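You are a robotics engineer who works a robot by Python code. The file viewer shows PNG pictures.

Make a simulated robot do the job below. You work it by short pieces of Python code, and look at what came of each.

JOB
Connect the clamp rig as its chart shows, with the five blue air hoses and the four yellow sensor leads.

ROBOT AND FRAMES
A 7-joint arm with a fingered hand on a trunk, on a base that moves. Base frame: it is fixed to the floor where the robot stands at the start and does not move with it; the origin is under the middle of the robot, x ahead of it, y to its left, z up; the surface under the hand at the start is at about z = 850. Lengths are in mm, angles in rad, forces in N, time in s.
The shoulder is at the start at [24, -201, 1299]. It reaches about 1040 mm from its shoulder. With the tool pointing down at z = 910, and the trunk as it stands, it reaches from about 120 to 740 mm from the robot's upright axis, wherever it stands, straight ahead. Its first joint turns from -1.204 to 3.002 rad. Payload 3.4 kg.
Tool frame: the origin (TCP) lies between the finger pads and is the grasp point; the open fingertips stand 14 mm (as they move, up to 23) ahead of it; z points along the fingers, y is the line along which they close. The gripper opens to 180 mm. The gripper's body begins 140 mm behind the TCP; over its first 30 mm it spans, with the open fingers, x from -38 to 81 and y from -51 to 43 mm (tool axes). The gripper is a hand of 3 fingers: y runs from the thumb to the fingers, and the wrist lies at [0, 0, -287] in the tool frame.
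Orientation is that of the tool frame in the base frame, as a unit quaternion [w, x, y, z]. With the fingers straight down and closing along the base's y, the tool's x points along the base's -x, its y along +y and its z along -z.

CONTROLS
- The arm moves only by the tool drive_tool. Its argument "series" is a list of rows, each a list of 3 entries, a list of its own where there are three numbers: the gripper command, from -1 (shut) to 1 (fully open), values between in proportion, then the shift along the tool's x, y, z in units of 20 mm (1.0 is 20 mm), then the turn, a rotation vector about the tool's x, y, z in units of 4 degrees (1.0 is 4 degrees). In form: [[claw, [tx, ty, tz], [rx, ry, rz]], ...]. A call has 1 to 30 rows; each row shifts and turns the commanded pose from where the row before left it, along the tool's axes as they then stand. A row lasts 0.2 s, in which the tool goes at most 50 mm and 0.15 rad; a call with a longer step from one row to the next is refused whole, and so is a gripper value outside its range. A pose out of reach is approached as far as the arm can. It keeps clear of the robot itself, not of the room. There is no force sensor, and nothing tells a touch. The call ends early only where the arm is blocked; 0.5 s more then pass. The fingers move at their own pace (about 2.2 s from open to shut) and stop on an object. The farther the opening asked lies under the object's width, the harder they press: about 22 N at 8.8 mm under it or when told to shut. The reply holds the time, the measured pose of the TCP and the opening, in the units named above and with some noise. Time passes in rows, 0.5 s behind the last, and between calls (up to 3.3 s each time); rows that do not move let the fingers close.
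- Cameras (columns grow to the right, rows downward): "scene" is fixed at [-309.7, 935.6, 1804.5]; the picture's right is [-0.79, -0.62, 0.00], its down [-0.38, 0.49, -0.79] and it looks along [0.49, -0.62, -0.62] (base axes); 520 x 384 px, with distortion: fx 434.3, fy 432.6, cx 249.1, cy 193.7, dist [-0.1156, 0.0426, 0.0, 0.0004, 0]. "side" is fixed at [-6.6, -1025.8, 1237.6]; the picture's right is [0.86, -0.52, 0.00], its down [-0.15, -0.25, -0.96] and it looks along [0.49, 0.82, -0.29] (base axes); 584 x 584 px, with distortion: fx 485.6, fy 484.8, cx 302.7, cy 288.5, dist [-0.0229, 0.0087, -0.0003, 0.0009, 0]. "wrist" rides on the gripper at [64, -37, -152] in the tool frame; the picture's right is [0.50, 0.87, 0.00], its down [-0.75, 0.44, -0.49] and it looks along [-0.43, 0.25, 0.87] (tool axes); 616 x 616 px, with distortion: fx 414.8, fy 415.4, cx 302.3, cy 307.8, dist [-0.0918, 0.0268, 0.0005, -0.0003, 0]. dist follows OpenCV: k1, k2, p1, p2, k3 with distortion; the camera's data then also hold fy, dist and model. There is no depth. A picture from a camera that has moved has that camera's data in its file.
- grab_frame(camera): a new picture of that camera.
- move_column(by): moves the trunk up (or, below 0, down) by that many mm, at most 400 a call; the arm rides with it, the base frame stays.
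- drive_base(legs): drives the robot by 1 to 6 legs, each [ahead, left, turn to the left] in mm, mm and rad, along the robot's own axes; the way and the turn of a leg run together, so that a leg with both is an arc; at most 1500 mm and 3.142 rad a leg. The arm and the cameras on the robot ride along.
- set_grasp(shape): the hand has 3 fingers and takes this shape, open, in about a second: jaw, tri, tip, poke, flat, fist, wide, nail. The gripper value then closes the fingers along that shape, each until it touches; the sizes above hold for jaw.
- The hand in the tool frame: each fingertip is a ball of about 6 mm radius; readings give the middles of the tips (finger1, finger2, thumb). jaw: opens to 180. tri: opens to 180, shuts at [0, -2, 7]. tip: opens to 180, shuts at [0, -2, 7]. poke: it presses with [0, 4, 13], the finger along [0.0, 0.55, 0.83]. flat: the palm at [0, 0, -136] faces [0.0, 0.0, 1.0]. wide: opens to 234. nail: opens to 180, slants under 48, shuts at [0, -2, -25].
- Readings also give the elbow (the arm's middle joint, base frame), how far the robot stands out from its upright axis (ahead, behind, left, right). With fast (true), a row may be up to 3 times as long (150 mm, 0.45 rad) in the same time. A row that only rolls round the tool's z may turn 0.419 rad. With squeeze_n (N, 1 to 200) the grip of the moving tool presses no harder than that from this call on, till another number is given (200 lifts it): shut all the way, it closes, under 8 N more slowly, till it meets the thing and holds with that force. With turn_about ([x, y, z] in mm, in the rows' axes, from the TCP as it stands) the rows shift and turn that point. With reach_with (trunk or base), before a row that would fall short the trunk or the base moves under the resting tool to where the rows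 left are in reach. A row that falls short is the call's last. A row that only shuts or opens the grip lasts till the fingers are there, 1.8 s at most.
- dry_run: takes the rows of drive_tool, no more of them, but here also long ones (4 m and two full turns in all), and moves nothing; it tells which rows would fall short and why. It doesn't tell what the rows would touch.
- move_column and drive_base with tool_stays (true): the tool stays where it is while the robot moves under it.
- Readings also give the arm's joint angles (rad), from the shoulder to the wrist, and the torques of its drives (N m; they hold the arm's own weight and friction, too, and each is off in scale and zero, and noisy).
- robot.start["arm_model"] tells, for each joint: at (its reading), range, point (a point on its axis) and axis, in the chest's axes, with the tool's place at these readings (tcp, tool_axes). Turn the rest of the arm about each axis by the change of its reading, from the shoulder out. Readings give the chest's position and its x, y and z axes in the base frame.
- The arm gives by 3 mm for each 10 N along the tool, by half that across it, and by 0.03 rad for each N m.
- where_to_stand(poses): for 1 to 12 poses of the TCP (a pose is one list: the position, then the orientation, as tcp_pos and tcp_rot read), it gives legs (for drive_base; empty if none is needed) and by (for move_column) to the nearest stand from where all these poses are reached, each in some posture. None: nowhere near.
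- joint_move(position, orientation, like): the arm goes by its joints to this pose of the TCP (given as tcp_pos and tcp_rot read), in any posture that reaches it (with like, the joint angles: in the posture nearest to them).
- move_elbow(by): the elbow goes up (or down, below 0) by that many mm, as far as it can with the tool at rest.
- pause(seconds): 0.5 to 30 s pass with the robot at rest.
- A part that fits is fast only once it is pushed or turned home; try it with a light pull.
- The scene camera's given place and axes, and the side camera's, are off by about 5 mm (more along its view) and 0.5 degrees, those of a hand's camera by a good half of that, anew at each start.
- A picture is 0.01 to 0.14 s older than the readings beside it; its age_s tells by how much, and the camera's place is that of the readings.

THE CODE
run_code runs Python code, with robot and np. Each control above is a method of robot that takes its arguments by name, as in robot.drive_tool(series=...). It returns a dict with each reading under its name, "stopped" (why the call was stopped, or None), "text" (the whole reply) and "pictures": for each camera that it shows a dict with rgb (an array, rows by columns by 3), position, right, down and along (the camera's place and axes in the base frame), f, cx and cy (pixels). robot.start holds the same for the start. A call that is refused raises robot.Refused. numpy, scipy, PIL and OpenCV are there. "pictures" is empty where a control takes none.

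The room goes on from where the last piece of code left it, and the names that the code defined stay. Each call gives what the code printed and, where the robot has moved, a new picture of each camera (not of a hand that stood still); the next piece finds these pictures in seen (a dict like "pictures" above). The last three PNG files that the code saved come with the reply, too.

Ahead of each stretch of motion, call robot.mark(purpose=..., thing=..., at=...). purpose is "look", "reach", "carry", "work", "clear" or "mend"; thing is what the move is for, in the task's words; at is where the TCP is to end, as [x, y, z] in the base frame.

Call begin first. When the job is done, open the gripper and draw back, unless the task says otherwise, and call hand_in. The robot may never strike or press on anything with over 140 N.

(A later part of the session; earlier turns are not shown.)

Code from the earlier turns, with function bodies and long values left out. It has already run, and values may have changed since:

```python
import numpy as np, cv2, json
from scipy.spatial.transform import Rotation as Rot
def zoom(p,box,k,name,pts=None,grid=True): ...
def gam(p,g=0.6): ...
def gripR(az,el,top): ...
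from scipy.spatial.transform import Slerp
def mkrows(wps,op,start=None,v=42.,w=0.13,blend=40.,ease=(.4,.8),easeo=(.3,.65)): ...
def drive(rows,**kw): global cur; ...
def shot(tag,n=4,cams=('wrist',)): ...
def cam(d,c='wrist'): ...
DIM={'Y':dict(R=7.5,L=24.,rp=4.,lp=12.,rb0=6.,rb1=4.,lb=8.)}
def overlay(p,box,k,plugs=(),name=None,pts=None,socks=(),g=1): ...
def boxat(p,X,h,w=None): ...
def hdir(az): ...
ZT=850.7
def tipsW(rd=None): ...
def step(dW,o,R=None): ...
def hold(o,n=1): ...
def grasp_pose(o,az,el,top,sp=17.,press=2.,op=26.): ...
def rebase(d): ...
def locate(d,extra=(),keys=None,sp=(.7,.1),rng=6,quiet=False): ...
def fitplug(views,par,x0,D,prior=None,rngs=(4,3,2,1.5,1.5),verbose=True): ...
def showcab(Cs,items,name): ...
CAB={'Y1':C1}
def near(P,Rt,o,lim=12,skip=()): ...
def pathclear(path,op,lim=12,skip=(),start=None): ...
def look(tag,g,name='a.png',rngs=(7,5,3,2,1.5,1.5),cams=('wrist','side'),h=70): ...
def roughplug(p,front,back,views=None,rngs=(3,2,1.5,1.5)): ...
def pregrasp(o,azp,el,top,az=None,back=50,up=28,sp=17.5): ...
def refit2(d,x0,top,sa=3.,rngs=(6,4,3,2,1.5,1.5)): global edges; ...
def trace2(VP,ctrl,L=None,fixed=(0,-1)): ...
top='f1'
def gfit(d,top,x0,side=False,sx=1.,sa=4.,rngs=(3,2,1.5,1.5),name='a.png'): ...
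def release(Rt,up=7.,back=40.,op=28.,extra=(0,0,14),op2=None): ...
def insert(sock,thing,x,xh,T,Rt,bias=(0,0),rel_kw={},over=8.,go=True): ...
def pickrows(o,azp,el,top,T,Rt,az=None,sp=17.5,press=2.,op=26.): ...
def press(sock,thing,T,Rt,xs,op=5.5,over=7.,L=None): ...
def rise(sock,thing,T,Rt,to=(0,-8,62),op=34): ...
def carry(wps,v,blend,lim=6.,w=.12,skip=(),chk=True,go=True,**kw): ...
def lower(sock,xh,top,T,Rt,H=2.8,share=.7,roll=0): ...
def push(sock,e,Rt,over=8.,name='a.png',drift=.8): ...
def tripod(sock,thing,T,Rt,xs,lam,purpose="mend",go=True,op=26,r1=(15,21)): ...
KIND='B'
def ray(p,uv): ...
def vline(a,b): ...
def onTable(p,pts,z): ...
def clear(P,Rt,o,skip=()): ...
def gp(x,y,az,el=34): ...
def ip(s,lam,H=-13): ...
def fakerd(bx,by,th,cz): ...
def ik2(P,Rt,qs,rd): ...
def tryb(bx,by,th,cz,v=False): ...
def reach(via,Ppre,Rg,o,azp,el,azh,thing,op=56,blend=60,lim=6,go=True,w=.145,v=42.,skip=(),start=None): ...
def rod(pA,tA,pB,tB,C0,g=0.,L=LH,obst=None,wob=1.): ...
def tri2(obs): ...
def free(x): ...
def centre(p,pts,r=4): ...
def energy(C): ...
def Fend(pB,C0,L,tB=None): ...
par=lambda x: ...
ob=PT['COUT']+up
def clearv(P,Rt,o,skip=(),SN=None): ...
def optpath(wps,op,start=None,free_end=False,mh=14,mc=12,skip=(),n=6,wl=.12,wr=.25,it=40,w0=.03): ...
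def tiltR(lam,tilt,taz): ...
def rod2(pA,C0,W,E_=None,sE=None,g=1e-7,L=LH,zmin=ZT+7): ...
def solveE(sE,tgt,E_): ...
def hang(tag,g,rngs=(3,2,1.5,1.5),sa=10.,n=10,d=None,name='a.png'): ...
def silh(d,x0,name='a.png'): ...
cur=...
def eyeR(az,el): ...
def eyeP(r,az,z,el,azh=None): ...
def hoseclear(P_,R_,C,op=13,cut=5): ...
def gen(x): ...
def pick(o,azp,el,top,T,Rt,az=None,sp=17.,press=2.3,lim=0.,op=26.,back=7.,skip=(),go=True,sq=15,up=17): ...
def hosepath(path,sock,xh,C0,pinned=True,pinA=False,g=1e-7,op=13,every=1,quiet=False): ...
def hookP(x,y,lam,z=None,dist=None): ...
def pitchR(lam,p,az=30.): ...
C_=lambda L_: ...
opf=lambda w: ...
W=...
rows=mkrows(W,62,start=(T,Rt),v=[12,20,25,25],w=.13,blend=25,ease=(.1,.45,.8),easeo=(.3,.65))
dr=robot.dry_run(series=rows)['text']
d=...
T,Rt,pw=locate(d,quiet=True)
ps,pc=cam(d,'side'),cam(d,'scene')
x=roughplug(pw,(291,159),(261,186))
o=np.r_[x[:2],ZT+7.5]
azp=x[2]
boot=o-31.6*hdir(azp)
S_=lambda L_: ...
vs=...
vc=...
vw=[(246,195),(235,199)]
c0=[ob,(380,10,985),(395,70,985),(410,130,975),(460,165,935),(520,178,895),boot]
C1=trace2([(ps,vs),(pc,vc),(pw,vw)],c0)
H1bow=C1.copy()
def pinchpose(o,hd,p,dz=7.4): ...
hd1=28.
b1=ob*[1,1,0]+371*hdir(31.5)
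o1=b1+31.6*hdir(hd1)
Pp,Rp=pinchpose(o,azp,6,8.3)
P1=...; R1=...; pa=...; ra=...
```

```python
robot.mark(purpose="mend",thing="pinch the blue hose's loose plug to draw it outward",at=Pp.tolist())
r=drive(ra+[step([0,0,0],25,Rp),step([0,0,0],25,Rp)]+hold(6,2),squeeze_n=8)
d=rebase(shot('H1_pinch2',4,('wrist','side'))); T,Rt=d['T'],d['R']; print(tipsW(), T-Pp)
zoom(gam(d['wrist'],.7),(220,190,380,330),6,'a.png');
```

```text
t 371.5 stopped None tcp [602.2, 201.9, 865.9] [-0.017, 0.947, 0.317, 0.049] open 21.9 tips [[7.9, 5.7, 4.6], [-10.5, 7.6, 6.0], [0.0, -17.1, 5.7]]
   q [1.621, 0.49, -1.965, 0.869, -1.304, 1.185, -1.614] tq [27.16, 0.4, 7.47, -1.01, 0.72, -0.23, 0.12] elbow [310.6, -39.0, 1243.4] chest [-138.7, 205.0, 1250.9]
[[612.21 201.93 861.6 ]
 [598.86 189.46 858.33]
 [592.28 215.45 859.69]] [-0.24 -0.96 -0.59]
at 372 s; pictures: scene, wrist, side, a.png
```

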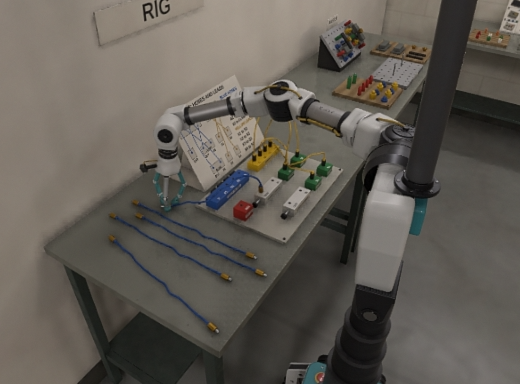

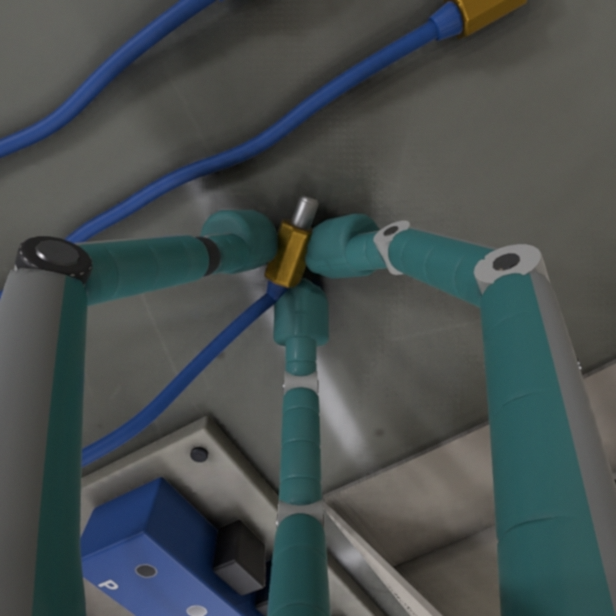

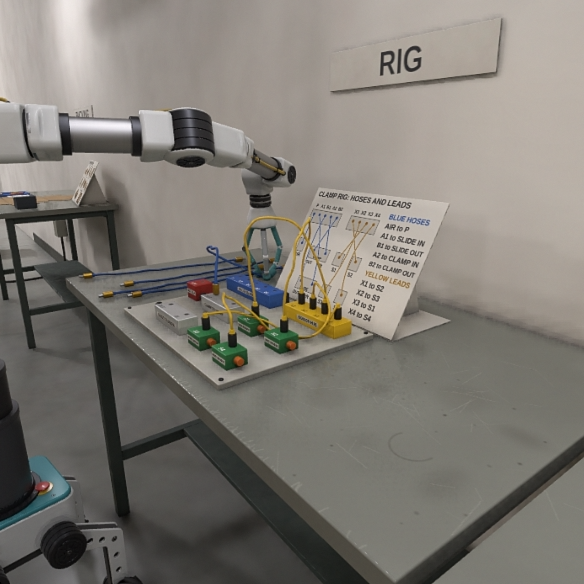

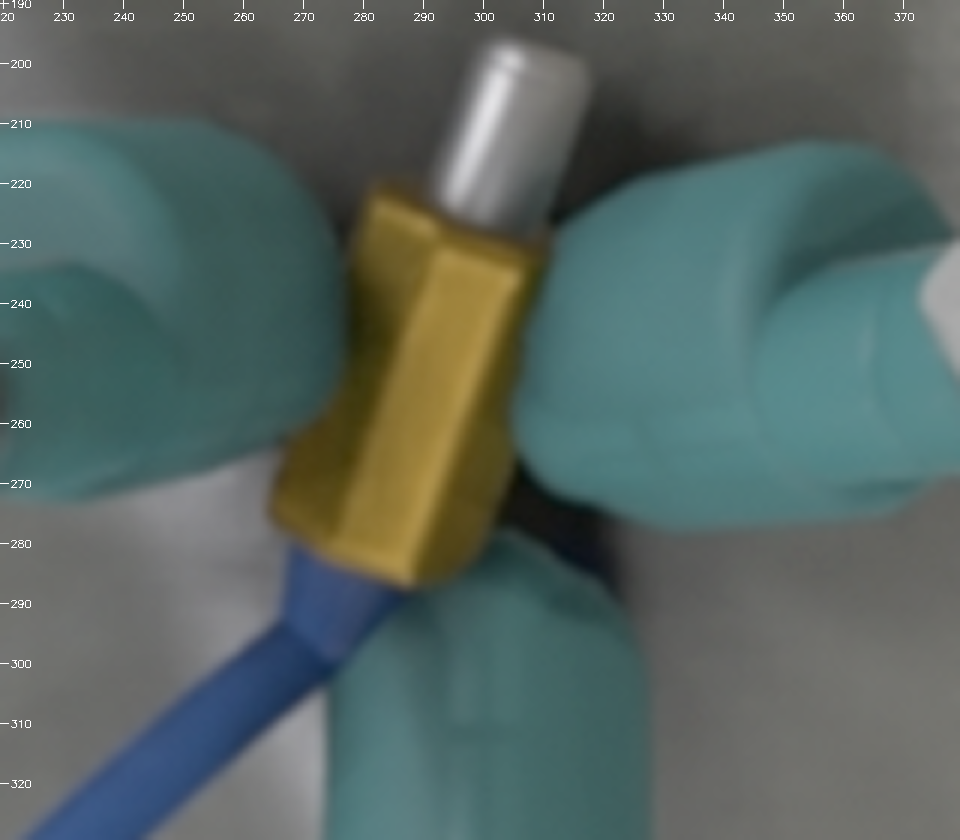

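```python
T,Rt,pw=locate(d,quiet=True)
par=lambda x:(np.array(x[:3]),np.array([np.cos(np.radians(x[3]))*np.cos(np.radians(x[4])),np.sin(np.radians(x[3]))*np.cos(np.radians(x[4])),np.sin(np.radians(x[4]))]))
x=roughplug(pw,(298,229),(281,283)); 
x=fitplug([pw],par,[x[0],x[1],ZT+8,x[2],0],DIM[KIND],prior=lambda y:np.array([(y[2]-ZT-8.5)/1.5,y[4]/4]))
o,t=par(x); overlay(pw,(240,185,350,305),7,[(o,t,DIM[KIND])],'a.png',g=.7)
om,tm=Rt.T@(o-T),Rt.T@t; print(om,tm,T)
```

```text
fit [609.6  215.7   46.87] n [88] med 0.18 sd [0.12 0.12 0.41]
fit [609.76 216.03 858.83  46.69  -3.68] n [85] med 0.17 sd [0.2  0.34 1.02 0.42 2.35]
[14.29 -7.76  8.45] [ 0.97 -0.17  0.16] [602.41 200.75 865.79]
at 372 s; pictures: a.png
```

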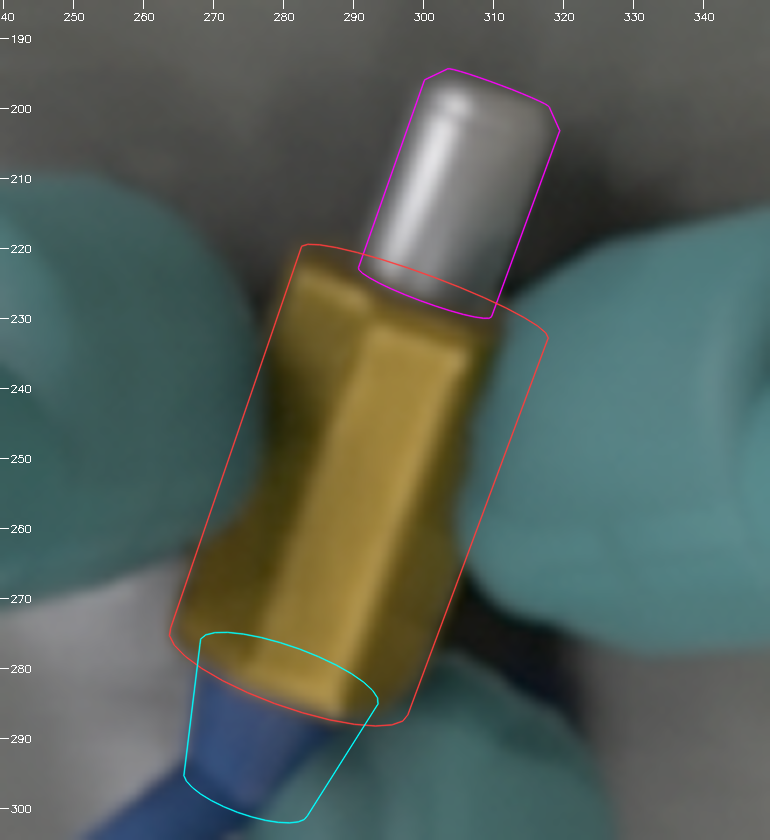

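```python
R1=Rot.from_rotvec(np.radians(7)*np.cross([0,0,-1.],hdir(24))).as_matrix()@Rot.from_euler('z',hd1-46.7,degrees=True).as_matrix()@Rt
P1=np.r_[o1[:2],ZT+9.3]-R1@om; ft=np.array(cur['fingertips']); print(P1,(P1+ft@R1.T)[:,2]-ZT,R1@tm)
rb=mkrows([(T+[8,-2,3.5],Rt),(P1+[-8,2,3.5],R1),(P1,R1)],6,start=(T,Rt),v=[8,18,6],blend=8,ease=(.5,),easeo=(.4,.7))
dr=robot.dry_run(series=rb)['text']; print(dr, pathclear(mkrows.path,22,20,skip=('table','H1')))
if 'every row' in dr:
    robot.mark(purpose="mend",thing="draw the blue hose's loose plug outward on the table",at=P1.tolist())
    r=drive(rb+hold(6,1))
    d=rebase(shot('H1_out2',4,('wrist','side','scene'))); T,Rt,pw=locate(d,quiet=True); print(tipsW()[:,2]-ZT,T-P1)
    o=T+Rt@om; t=Rt@tm
    x=fitplug([pw],par,[*o,hd1,np.degrees(np.arcsin(t[2]))],DIM[KIND],prior=lambda y:np.array([(y[2]-o[2])/1.5,(y[4]-3)/4])); o,t=par(x)
    overlay(pw,(240,185,350,305),7,[(o,t,DIM[KIND])],'a.png',g=.7); print('r',np.linalg.norm((o-31.6*t-ob)[:2]))
    zoom(gam(d['side'],.7),(190,220,330,310),7,'z_side.png')
```

```text
[699.26 184.13 864.99] [11.49  6.03  8.92] [0.88 0.47 0.06]
every row is in reach
fingertips at the last pose, as now bent (base frame): [[710.0, 183.0, 861.0], [694.0, 176.0, 856.0], [696.0, 201.0, 858.0]] {'~H1': (6.7, 'f2d', 0)}
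t 373.7 stopped None tcp [700.0, 185.0, 865.1] [-0.024, 0.98, 0.16, 0.112] open 21.9 tips [[9.3, 3.8, 4.8], [-10.3, 6.0, 5.3], [-0.2, -16.7, 6.9]]
   q [1.529, 0.339, -1.915, 0.41, -1.248, 1.129, -1.581] tq [27.87, 0.46, 4.82, -1.8, 0.62, -0.51, 0.09] elbow [310.6, 23.1, 1214.9] chest [-138.6, 205.3, 1250.9]
[11.86  6.93  7.91] [0.28 0.6  0.2 ]
fit [712.1  197.79 859.03  28.27  -1.88] n [89] med 0.16 sd [0.18 0.25 0.93 0.53 2.21]
r 371.92769880401397
at 374 s; pictures: scene, wrist, side, a.png, z_side.png
```

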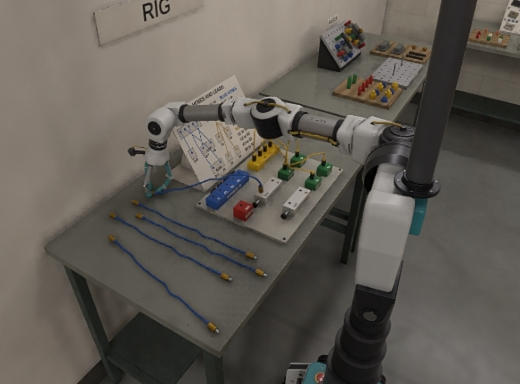

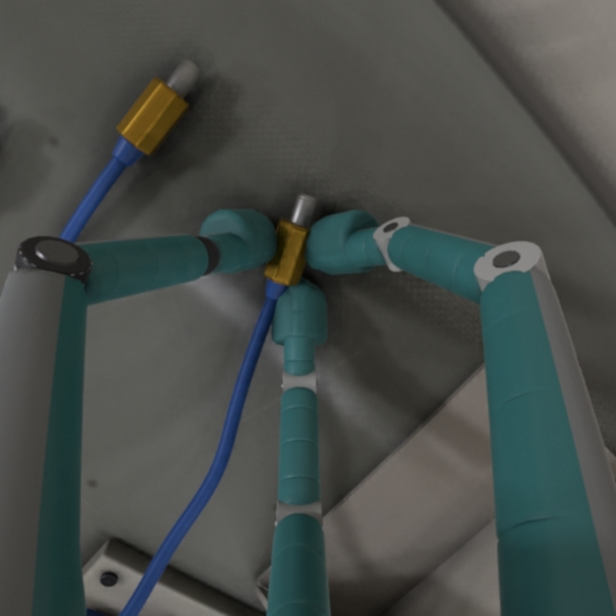

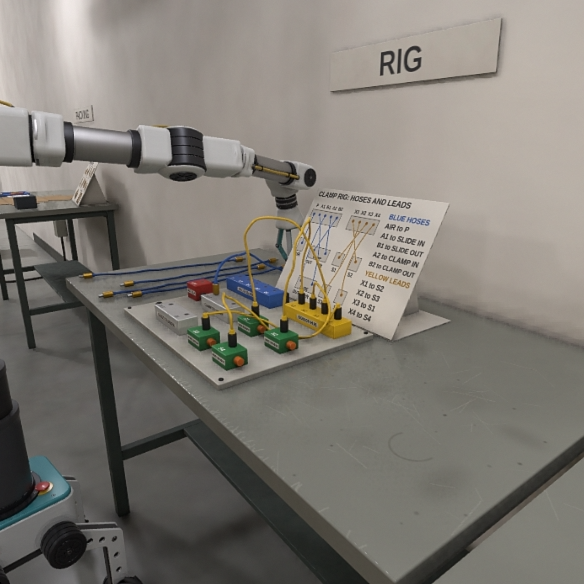

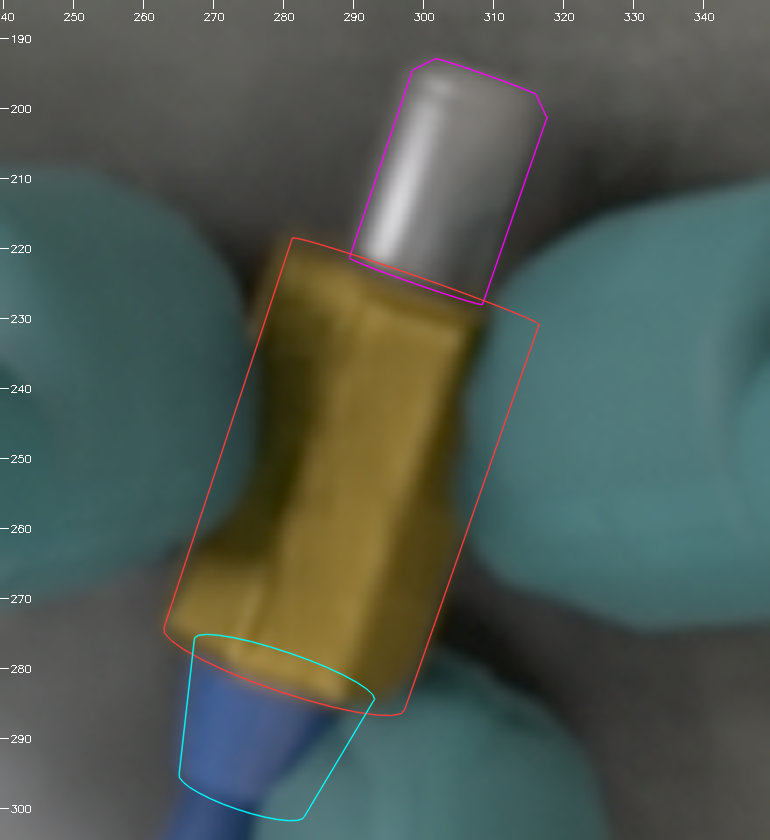

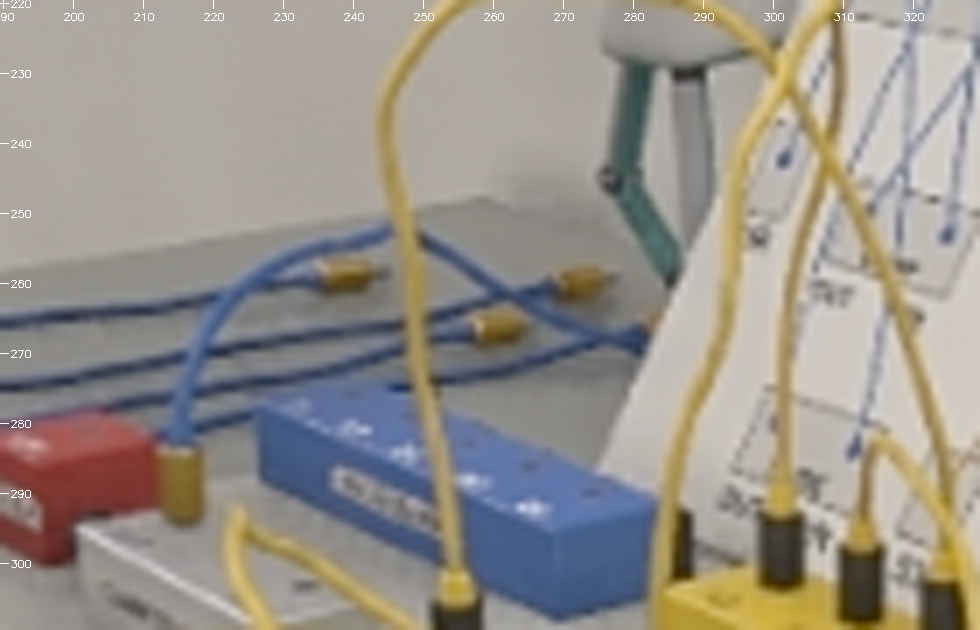

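```python
zoom(gam(d['scene'],.7),(140,150,270,220),9,'z_scene.png')
ps,pc=cam(d,'side'),cam(d,'scene')
S_=lambda L_:[(190+x/7-.5,220+y/7-.5) for x,y in L_]
vs=S_([(183,410),(200,345),(240,290),(300,252),(385,235),(440,247),(500,290),(560,322),(635,345)])
vw=[(267,312),(252,350),(238,400),(226,445),(208,488),(180,530),(150,580),(132,608)]
boot=o-31.6*t
c0=[ob,(390,5,975),(440,45,980),(500,80,960),(560,110,925),(620,148,885),boot]
C1=trace2([(ps,vs),(pw,vw)],c0,L=425); print(C1[::8].round())
showcab([C1],[(pw,(60,250,360,616),2),(ps,(195,230,290,300),6),(pc,(140,160,270,215),6)],'a.png')
CAB['H1']=C1
for az in (20,24,28,32):
  for el in (33,35):
    Pg,Rg=grasp_pose(o-17*hdir(28.3)+17*hdir(az),az,el,top,sp=17,press=3); print(az,el,Pg.round(),hoseclear(Pg,Rg,C1,26),near(Pg,Rg,26,20,skip=('table','H1')))
```

```text
length 423.0 cost 23
[[368. -12. 928.]
 [380.   1. 952.]
 [400.  13. 966.]
 [425.  25. 971.]
 [450.  40. 971.]
 [472.  58. 968.]
 [490.  81. 964.]
 [506. 103. 957.]
 [523. 121. 945.]
 [543. 133. 930.]
 [565. 141. 914.]
 [589. 147. 901.]
 [614. 154. 889.]
 [639. 161. 879.]
 [663. 171. 869.]]
20 33 [695. 189. 865.] (-11, 'palm') {'~H1': (-10.4, 'palm')}
20 35 [696. 189. 865.] (-6, 'palm') {'~H1': (-5.4, 'palm')}
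24 33 [695. 189. 865.] (-8, 'palm') {'~H1': (-7.4, 'palm')}
24 35 [696. 189. 865.] (-3, 'palm') {'~H1': (-2.2, 'palm')}
28 33 [696. 189. 865.] (-8, 'palm') {'~H1': (-7.3, 'palm')}
28 35 [696. 189. 865.] (-3, 'palm') {'~H1': (-2.3, 'palm')}
32 33 [696. 189. 865.] (-2, 'wrist') {'~H1': (-1.2, 'wrist'), 'chart': (14.6, 'palm')}
32 35 [696. 189. 865.] (2, 'palm') {'~H1': (2.9, 'palm'), 'chart': (16.1, 'palm')}
at 374 s; pictures: z_scene.png, a.png
```

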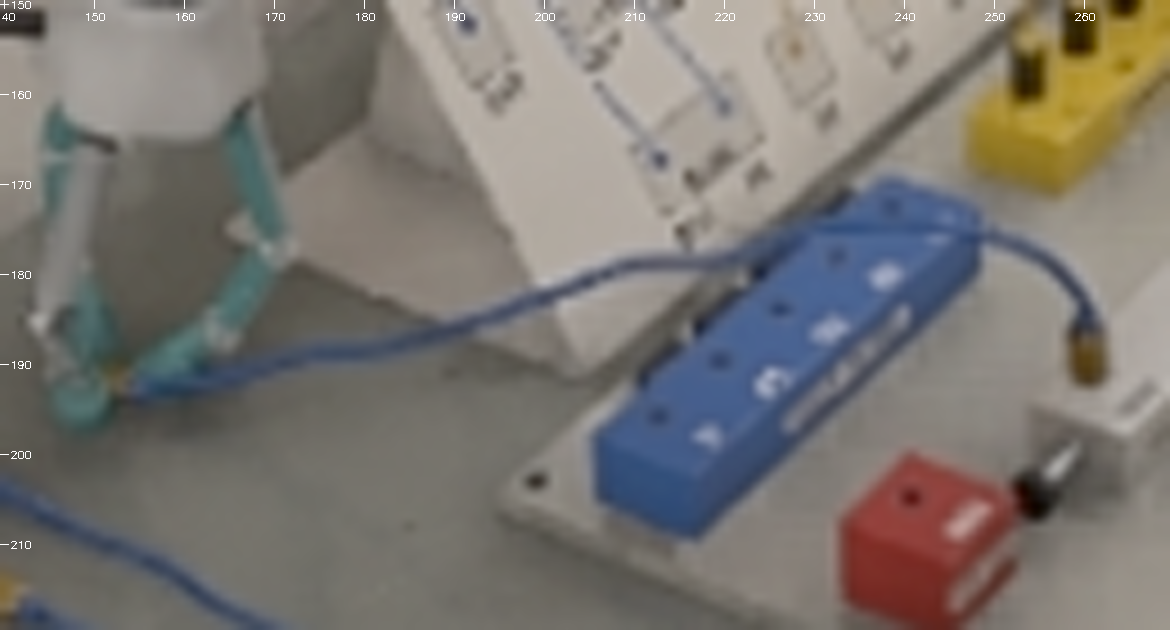

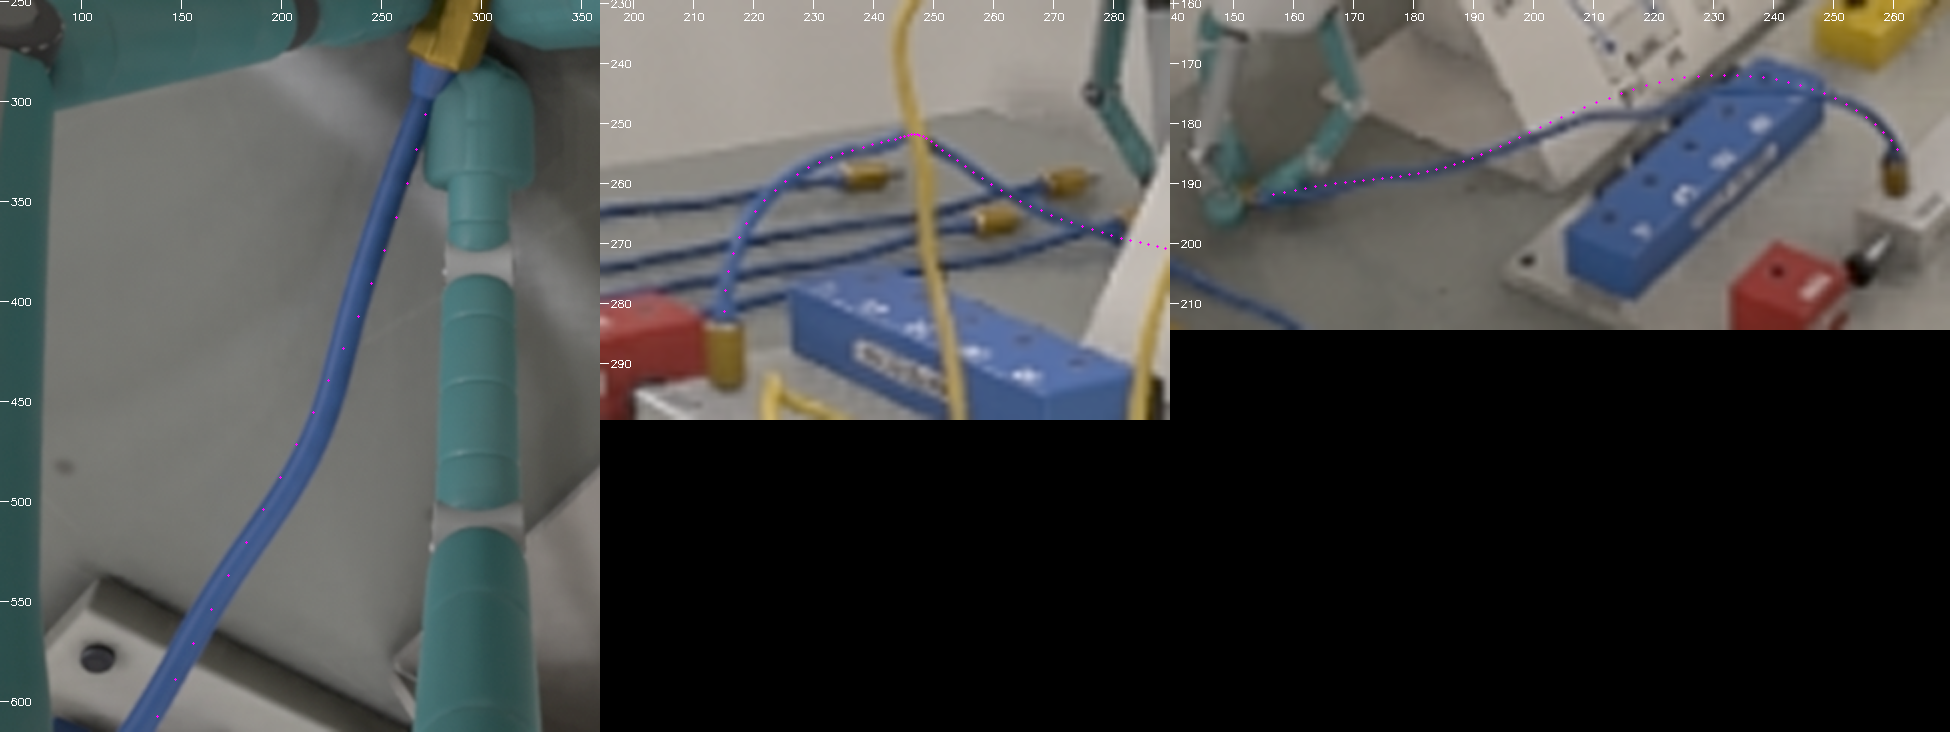

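```python
azp=28.3; o=np.r_[o[:2],ZT+7.5]; el=35
Ppre,Rg,Pg=pregrasp(o,azp,el,top)
r0=[step([0,0,-.8],6,Rt),step([0,0,0],28,Rt),step([0,0,1.],36,Rt)]
Rm=Slerp([0,1],Rot.from_matrix([Rt,Rg]))(.12).as_matrix()
rows=mkrows([(T+[-3,-1,26],Rm),(Ppre,Rg)],36,start=(T+[0,0,.2],Rt),v=[12,30],w=.14,blend=15,ease=(.35,.7))
print(len(rows),[hoseclear(P_,R_,C1,36) for P_,R_ in mkrows.path]); print(pathclear(mkrows.path,36,20,skip=('table','H1'))); dr=robot.dry_run(series=r0+rows)['text']; print(dr)
if 'every row' in dr:
    robot.mark(purpose="reach",thing="free plug of the blue hose in CLAMP OUT",at=Pg.tolist())
    r=drive(r0+rows+hold(36,1))
    d,T,Rt,o,azp=look('H1_pre3',[o[0],o[1],azp],rngs=(9,7,5,3,2,1.5,1.5)); print(o,azp,'r',np.linalg.norm((o-31.6*hdir(azp)-ob)[:2]))
```

```text
11 [(7, 'f2d'), (7, 'f2d'), (10, 'f2d'), (14, 'f2d'), (17, 'f2d'), (20, 'f2d'), (23, 'f2d'), (26, 'f2d'), (30, 'f2d'), (27, 'palm'), (23, 'palm')]
{'~H1': (5.6, 'f2d', 1), 'chart': (10.7, 'f2p', 10)}
every row is in reach
fingertips at the last pose, as now bent (base frame): [[668.0, 175.0, 927.0], [665.0, 161.0, 915.0], [653.0, 183.0, 911.0]]
t 378.1 stopped None tcp [659.6, 170.2, 921.8] [0.006, 0.775, 0.43, 0.463] open 36.3 tips [[21.5, 12.2, 7.7], [-21.3, 13.4, 8.2], [0.0, -24.9, 7.5]]
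   q [1.679, 0.904, -2.002, 1.532, -2.367, 0.408, -1.052] tq [20.93, -0.9, 9.92, 0.38, 0.15, -0.55, 0.12] elbow [254.9, -186.1, 1261.2] chest [-139.2, 204.1, 1255.2]
fit [711.44 208.39  39.89] n [6] med 0.00 sd [ 3.33  3.66 10.59]
[711.44 208.39 858.22] 39.88819916831357 r 377.1913968000368
at 378 s; pictures: scene, wrist, side, a.png
```

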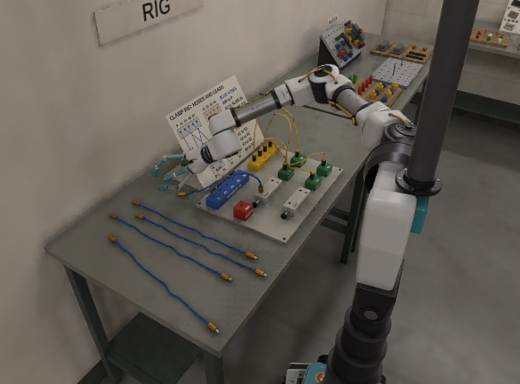

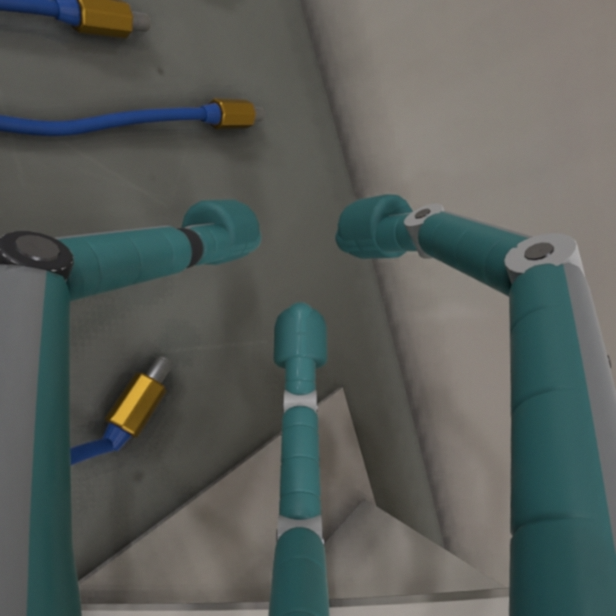

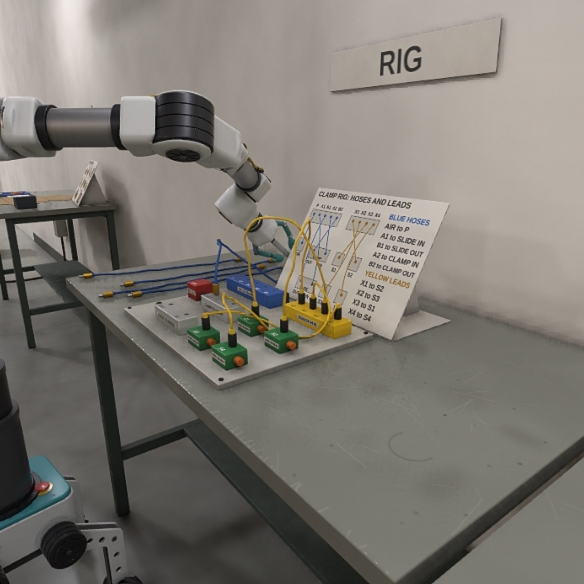

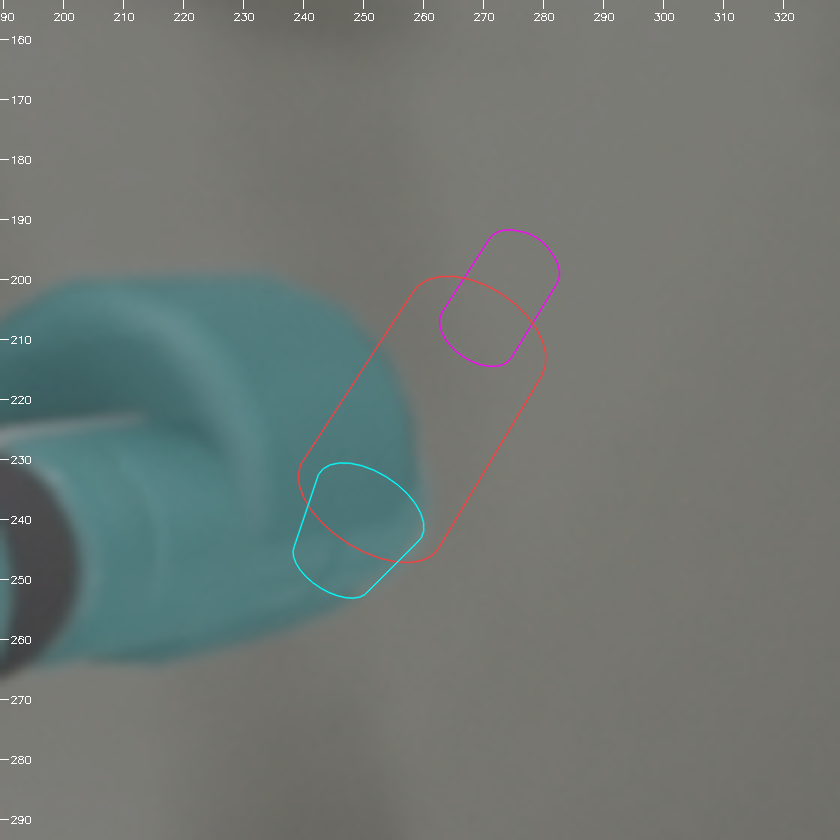

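```python
d=rebase(shot('H1_back',4,('wrist','side','scene'))); T,Rt,pw=locate(d,quiet=True); ps,pc=cam(d,'side'),cam(d,'scene')
x=roughplug(pw,(152,382),(122,426)); o=np.r_[x[:2],ZT+7.5]; azp=x[2]; boot=o-31.6*hdir(azp); print('boot',boot,'r',np.linalg.norm((boot-ob)[:2]))
overlay(pw,(60,340,200,480),6,[(o,hdir(azp),DIM[KIND])],'a.png',g=.7)
zoom(gam(d['side'],.7),(190,190,330,310),7,'z_side.png'); zoom(gam(d['scene'],.7),(145,130,275,220),8,'z_scene.png');
```

```text
fit [617.85 136.44  37.46] n [136] med 0.11 sd [0.11 0.13 0.44]
boot [592.76 117.22 858.2 ] r 259.7180083195399
at 378 s; pictures: a.png, z_side.png, z_scene.png
```

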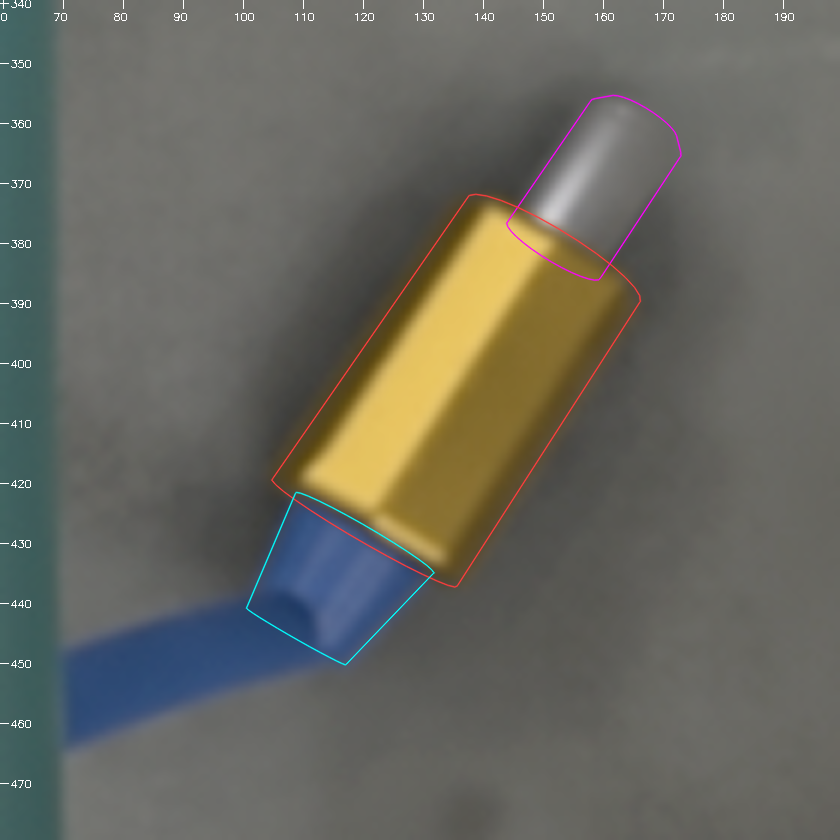

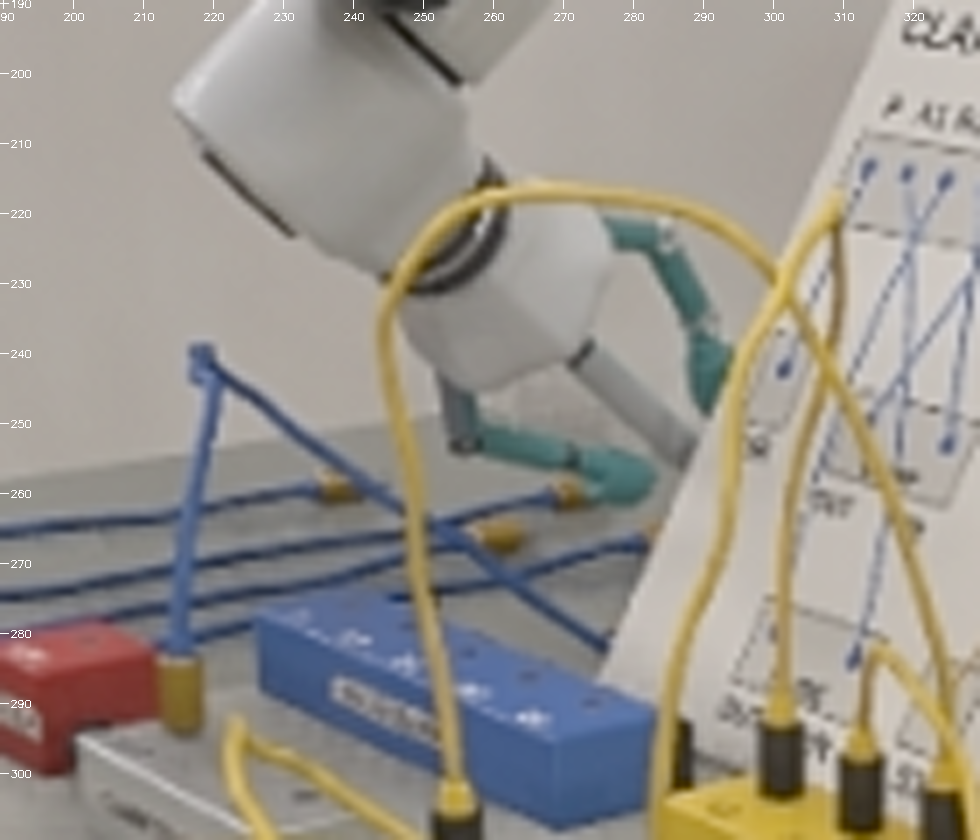

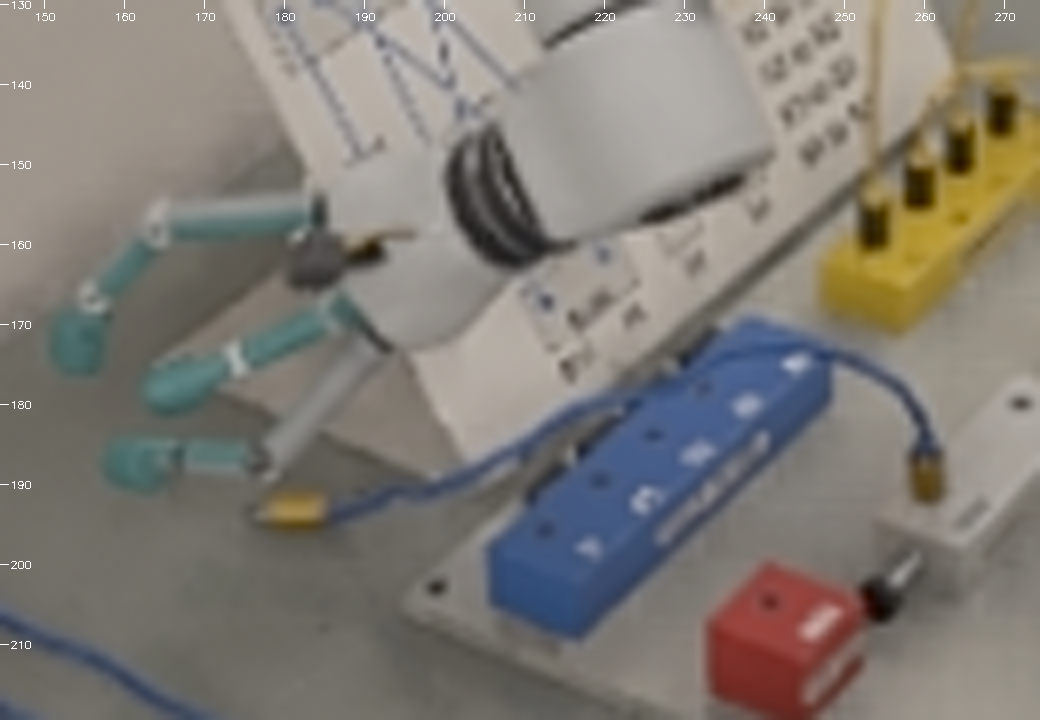

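```python
S_=lambda L_:[(190+x/7-.5,190+y/7-.5) for x,y in L_]; C_=lambda L_:[(145+x/8-.5,130+y/8-.5) for x,y in L_]
vs=S_([(180,630),(190,520),(205,430),(213,385),(203,355),(240,392),(300,442),(380,497),(460,545),(540,602),(600,642)])
vc=C_([(925,435),(900,390),(850,358),(790,345),(730,355),(660,385),(580,410),(510,455),(430,487),(385,498),(345,512)])
vw=[(100,445),(86,451),(72,456)]
c0=[ob,(380,10,985),(405,60,1000),(430,110,990),(480,125,945),(540,122,900),boot]
C1=trace2([(ps,vs),(pc,vc),(pw,vw)],c0); print(C1[::8].round()); CAB['H1']=C1
showcab([C1],[(pw,(0,380,200,520),2),(ps,(195,230,290,300),6),(pc,(165,160,270,215),6)],'a.png')
for el in (45,50,55):
  for az in (0,10,20,30,40,50,60):
    Pg,Rg=grasp_pose(o-18*hdir(azp)+18*hdir(az),az,el,top,sp=18,press=2); print(el,az,hoseclear(Pg,Rg,C1,28),near(Pg,Rg,28,20,skip=('table','H1','~H1')))
```

```text
length 400.0 cost 22
[[368. -12. 928.]
 [375.  -3. 953.]
 [385.  11. 972.]
 [396.  30. 985.]
 [407.  52. 993.]
 [417.  78. 997.]
 [426. 104. 996.]
 [437. 127. 989.]
 [452. 141. 976.]
 [471. 146. 959.]
 [493. 145. 940.]
 [514. 142. 923.]
 [535. 138. 907.]
 [556. 131. 891.]
 [576. 124. 874.]]
45 0 (-11, 'palm') {'man': (7.4, 'f2p'), 'chart': (11.8, 'f2m'), 'plate': (15.1, 'f2m')}
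45 10 (-11, 'thp') {'chart': (2.0, 'f2m'), 'man': (13.5, 'f2p'), 'plate': (19.2, 'thm')}
45 20 (-3, 'thp') {'chart': (-7.4, 'f2m'), 'man': (5.1, 'thp'), 'plate': (12.6, 'thm')}
45 30 (7, 'thp') {'chart': (-5.6, 'f2m'), 'man': (-0.1, 'thp'), 'plate': (10.0, 'thm')}
45 40 (10, 'thd') {'chart': (-6.2, 'f2p'), 'man': (-1.0, 'thp'), 'plate': (8.2, 'thm')}
45 50 (7, 'thd') {'chart': (-8.1, 'f2p'), 'man': (-0.2, 'thp'), 'plate': (7.4, 'thm')}
45 60 (5, 'thd') {'chart': (-5.8, 'f2p'), 'man': (3.1, 'thp'), 'plate': (7.7, 'thm')}
50 0 (0, 'palm') {'chart': (11.6, 'f2m'), 'man': (13.8, 'f2p'), 'plate': (19.7, 'f2m')}
50 10 (-3, 'thp') {'chart': (2.2, 'f2m')}
50 20 (-9, 'thp') {'chart': (-7.4, 'f2m'), 'man': (11.5, 'thp'), 'plate': (16.9, 'thm')}
50 30 (0, 'thp') {'chart': (-5.5, 'f2m'), 'man': (5.0, 'thp'), 'plate': (13.9, 'thm')}
50 40 (7, 'thm') {'chart': (-6.5, 'f2p'), 'man': (2.7, 'thp'), 'plate': (11.7, 'thm')}
50 50 (6, 'thd') {'chart': (-7.9, 'f2p'), 'man': (3.0, 'thp'), 'plate': (10.8, 'thm')}
50 60 (4, 'thd') {'chart': (-5.5, 'f2p'), 'man': (5.7, 'thp'), 'plate': (11.0, 'thm')}
55 0 (13, 'palm') {'chart': (11.4, 'f2m'), 'man': (19.9, 'f2p')}
55 10 (5, 'thp') {'chart': (2.3, 'f2m')}
55 20 (-6, 'thp') {'chart': (-6.9, 'f2m'), 'man': (18.4, 'thp')}
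55 30 (-6, 'thp') {'chart': (-5.9, 'f2m'), 'man': (10.6, 'thp'), 'plate': (17.5, 'thm')}
55 40 (2, 'thm') {'chart': (-6.3, 'f2p'), 'man': (8.3, 'thp'), 'plate': (15.3, 'thm')}
55 50 (6, 'thd') {'chart': (-8.2, 'f2p'), 'man': (8.1, 'thp'), 'plate': (13.9, 'thm')}
55 60 (3, 'thd') {'chart': (-5.6, 'f2p'), 'man': (10.0, 'thp'), 'plate': (13.5, 'thm')}
at 378 s; pictures: a.png
```

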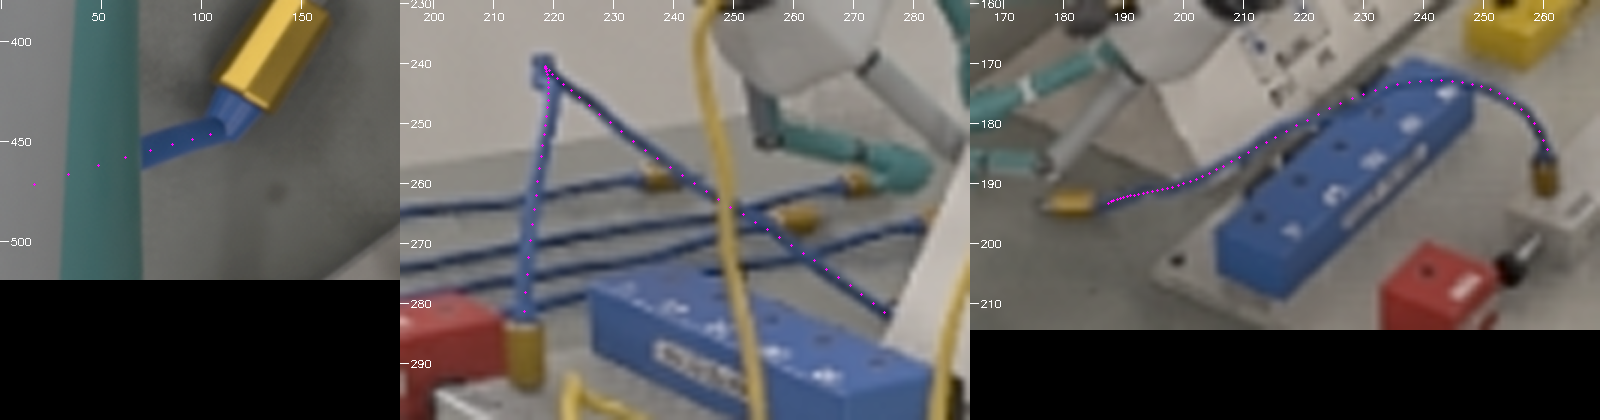

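```python
def pinchpose(o,hd,p,dz=7.4,off=37.):
    R_=Rot.from_rotvec(np.radians(p)*np.cross([0,0,-1.],hdir(hd))).as_matrix()@gripR(hd-off,90,top)
    c=o-13.5*hdir(hd)+4.5*hdir(hd-90); c[2]=ZT+dz
    return c-R_@[0,0,7.],R_
Pp,Rp=pinchpose(o,azp,0,7.4)
Rm=Slerp([0,1],Rot.from_matrix([Rt,Rp]))(.6).as_matrix()
ra=mkrows([((635,160,935),Rm),(Pp+[2,2,35],Rp),(Pp,Rp)],lambda w:np.interp(w,[0,1],[36,36]),start=(T,Rt),v=[25,25,10],w=.14,blend=15,ease=(.4,.8),easeo=(.35,.7)); pa=mkrows.path
print(len(ra),[hoseclear(P_,R_,C1,36) for P_,R_ in pa]); print(pathclear(pa,36,25,skip=('table','H1','~H1'))); print(robot.dry_run(series=ra)['text'])
# test of the later steep grip with the hose as it lay before
ob2=np.array([588,190,858.2]); 
for hd in (5,10,15):
  for el_ in (45,48,52):
    o2=ob2+31.6*hdir(hd); Pg,Rg=grasp_pose(o2,hd,el_,top,sp=18,press=2); print(hd,el_,hoseclear(Pg,Rg,H1bow,28),near(Pg,Rg,28,20,skip=('table','H1','~H1')))
```

```text
13 [(50, 'thp'), (59, 'thp'), (67, 'f2m'), (66, 'f2d'), (63, 'f2d'), (57, 'f2d'), (44, 'f2d'), (31, 'f2d'), (22, 'f2d'), (17, 'f2d'), (16, 'f2d'), (18, 'f2d'), (19, 'f2d')]
{'chart': (3.2, 'f2m', 12)}
every row is in reach
fingertips at the last pose, as now bent (base frame): [[634.0, 125.0, 858.0], [598.0, 103.0, 857.0], [597.0, 146.0, 858.0]]
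5 45 (8, 'palm') {'man': (14.6, 'f2p'), '~H2': (17.7, 'thm')}
5 48 (16, 'palm') {'~H2': (18.3, 'thm'), 'man': (19.2, 'f2p')}
5 52 (21, 'thd') {'~H2': (19.1, 'thm')}
10 45 (9, 'palm') {'man': (18.2, 'f2p'), '~H2': (19.5, 'thm')}
10 48 (18, 'palm') {'~H2': (19.9, 'thm')}
10 52 (20, 'thd') {}
15 45 (11, 'palm') {}
15 48 (18, 'thp') {}
15 52 (19, 'thd') {}
at 378 s; pictures: scene, wrist, side
```

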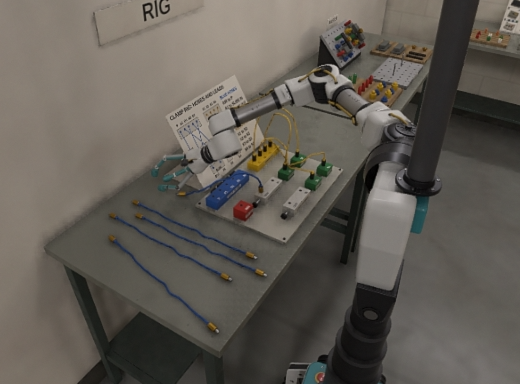

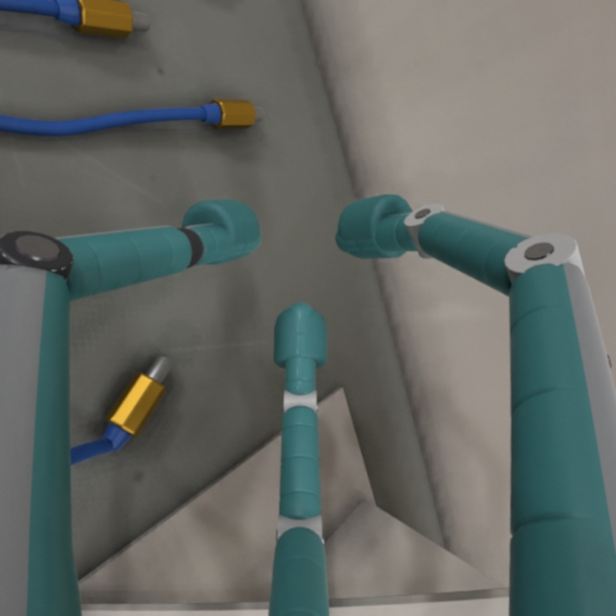

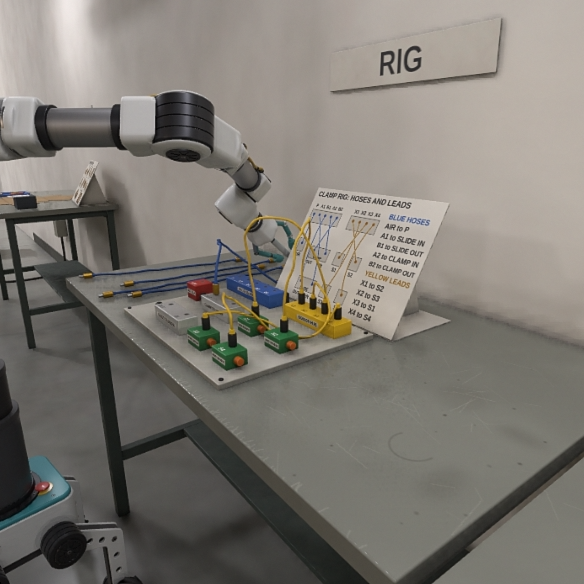

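```python
def pinchpose2(o,hd,off,lean,laz,dz=7.4):
    R_=Rot.from_rotvec(np.radians(lean)*np.cross([0,0,-1.],hdir(laz))).as_matrix()@gripR(hd-off,90,top)
    c=o-13.5*hdir(hd)+4.5*hdir(hd-90); c[2]=ZT+dz
    return c-R_@[0,0,7.],R_
for off in (30,37,45):
  for lean,laz in ((0,0),(6,-90),(6,-53),(9,-90),(9,-53),(9,-20)):
    P_,R_=pinchpose2(o,azp,off,lean,laz); print(off,lean,laz,hoseclear(P_,R_,C1,33),near(P_,R_,33,25,skip=('table','H1','~H1')),[round((P_+R_@[17*np.cos(a),17*np.sin(a),7])[2]-ZT,1) for a in np.radians([30,150,-90])])
```

```text
30 0 0 (19, 'thd') {'chart': (-1.6, 'f2m')} [np.float64(7.4), np.float64(7.4), np.float64(7.4)]
30 6 -90 (20, 'thd') {'chart': (5.4, 'f2m')} [np.float64(7.2), np.float64(9.0), np.float64(6.0)]
30 6 -53 (20, 'thd') {'chart': (5.0, 'f2m')} [np.float64(8.3), np.float64(8.3), np.float64(5.6)]
30 9 -90 (19, 'f2d') {'chart': (9.0, 'f2m')} [np.float64(7.1), np.float64(9.9), np.float64(5.3)]
30 9 -53 (19, 'f2d') {'chart': (8.1, 'f2m')} [np.float64(8.7), np.float64(8.7), np.float64(4.7)]
30 9 -20 (20, 'thd') {'chart': (4.4, 'f2m')} [np.float64(9.8), np.float64(7.3), np.float64(5.2)]
37 0 0 (18, 'f2d') {'chart': (3.7, 'f2m')} [np.float64(7.4), np.float64(7.4), np.float64(7.4)]
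37 6 -90 (17, 'f2d') {'chart': (10.1, 'f2m')} [np.float64(7.4), np.float64(8.9), np.float64(5.9)]
37 6 -53 (17, 'f2d') {'chart': (9.6, 'f2m')} [np.float64(8.5), np.float64(8.1), np.float64(5.6)]
37 9 -90 (16, 'f2d') {'chart': (13.2, 'f2m')} [np.float64(7.4), np.float64(9.7), np.float64(5.1)]
37 9 -53 (17, 'f2d') {'chart': (12.1, 'f2m')} [np.float64(9.0), np.float64(8.5), np.float64(4.8)]
37 9 -20 (18, 'f2d') {'chart': (8.7, 'f2m')} [np.float64(9.9), np.float64(7.0), np.float64(5.3)]
45 0 0 (15, 'f2d') {'chart': (10.1, 'f2m')} [np.float64(7.4), np.float64(7.4), np.float64(7.4)]
45 6 -90 (14, 'f2d') {'chart': (15.7, 'f2m')} [np.float64(7.6), np.float64(8.8), np.float64(5.8)]
45 6 -53 (14, 'f2d') {'chart': (15.2, 'f2m')} [np.float64(8.6), np.float64(7.9), np.float64(5.7)]
45 9 -90 (13, 'f2d') {'chart': (18.4, 'f2m')} [np.float64(7.7), np.float64(9.5), np.float64(4.9)]
45 9 -53 (14, 'f2d') {'chart': (17.3, 'f2m')} [np.float64(9.3), np.float64(8.1), np.float64(4.8)]
45 9 -20 (14, 'f2d') {'chart': (14.3, 'f2m')} [np.float64(10.0), np.float64(6.6), np.float64(5.6)]
at 378 s; pictures: none, as the robot has not moved
```

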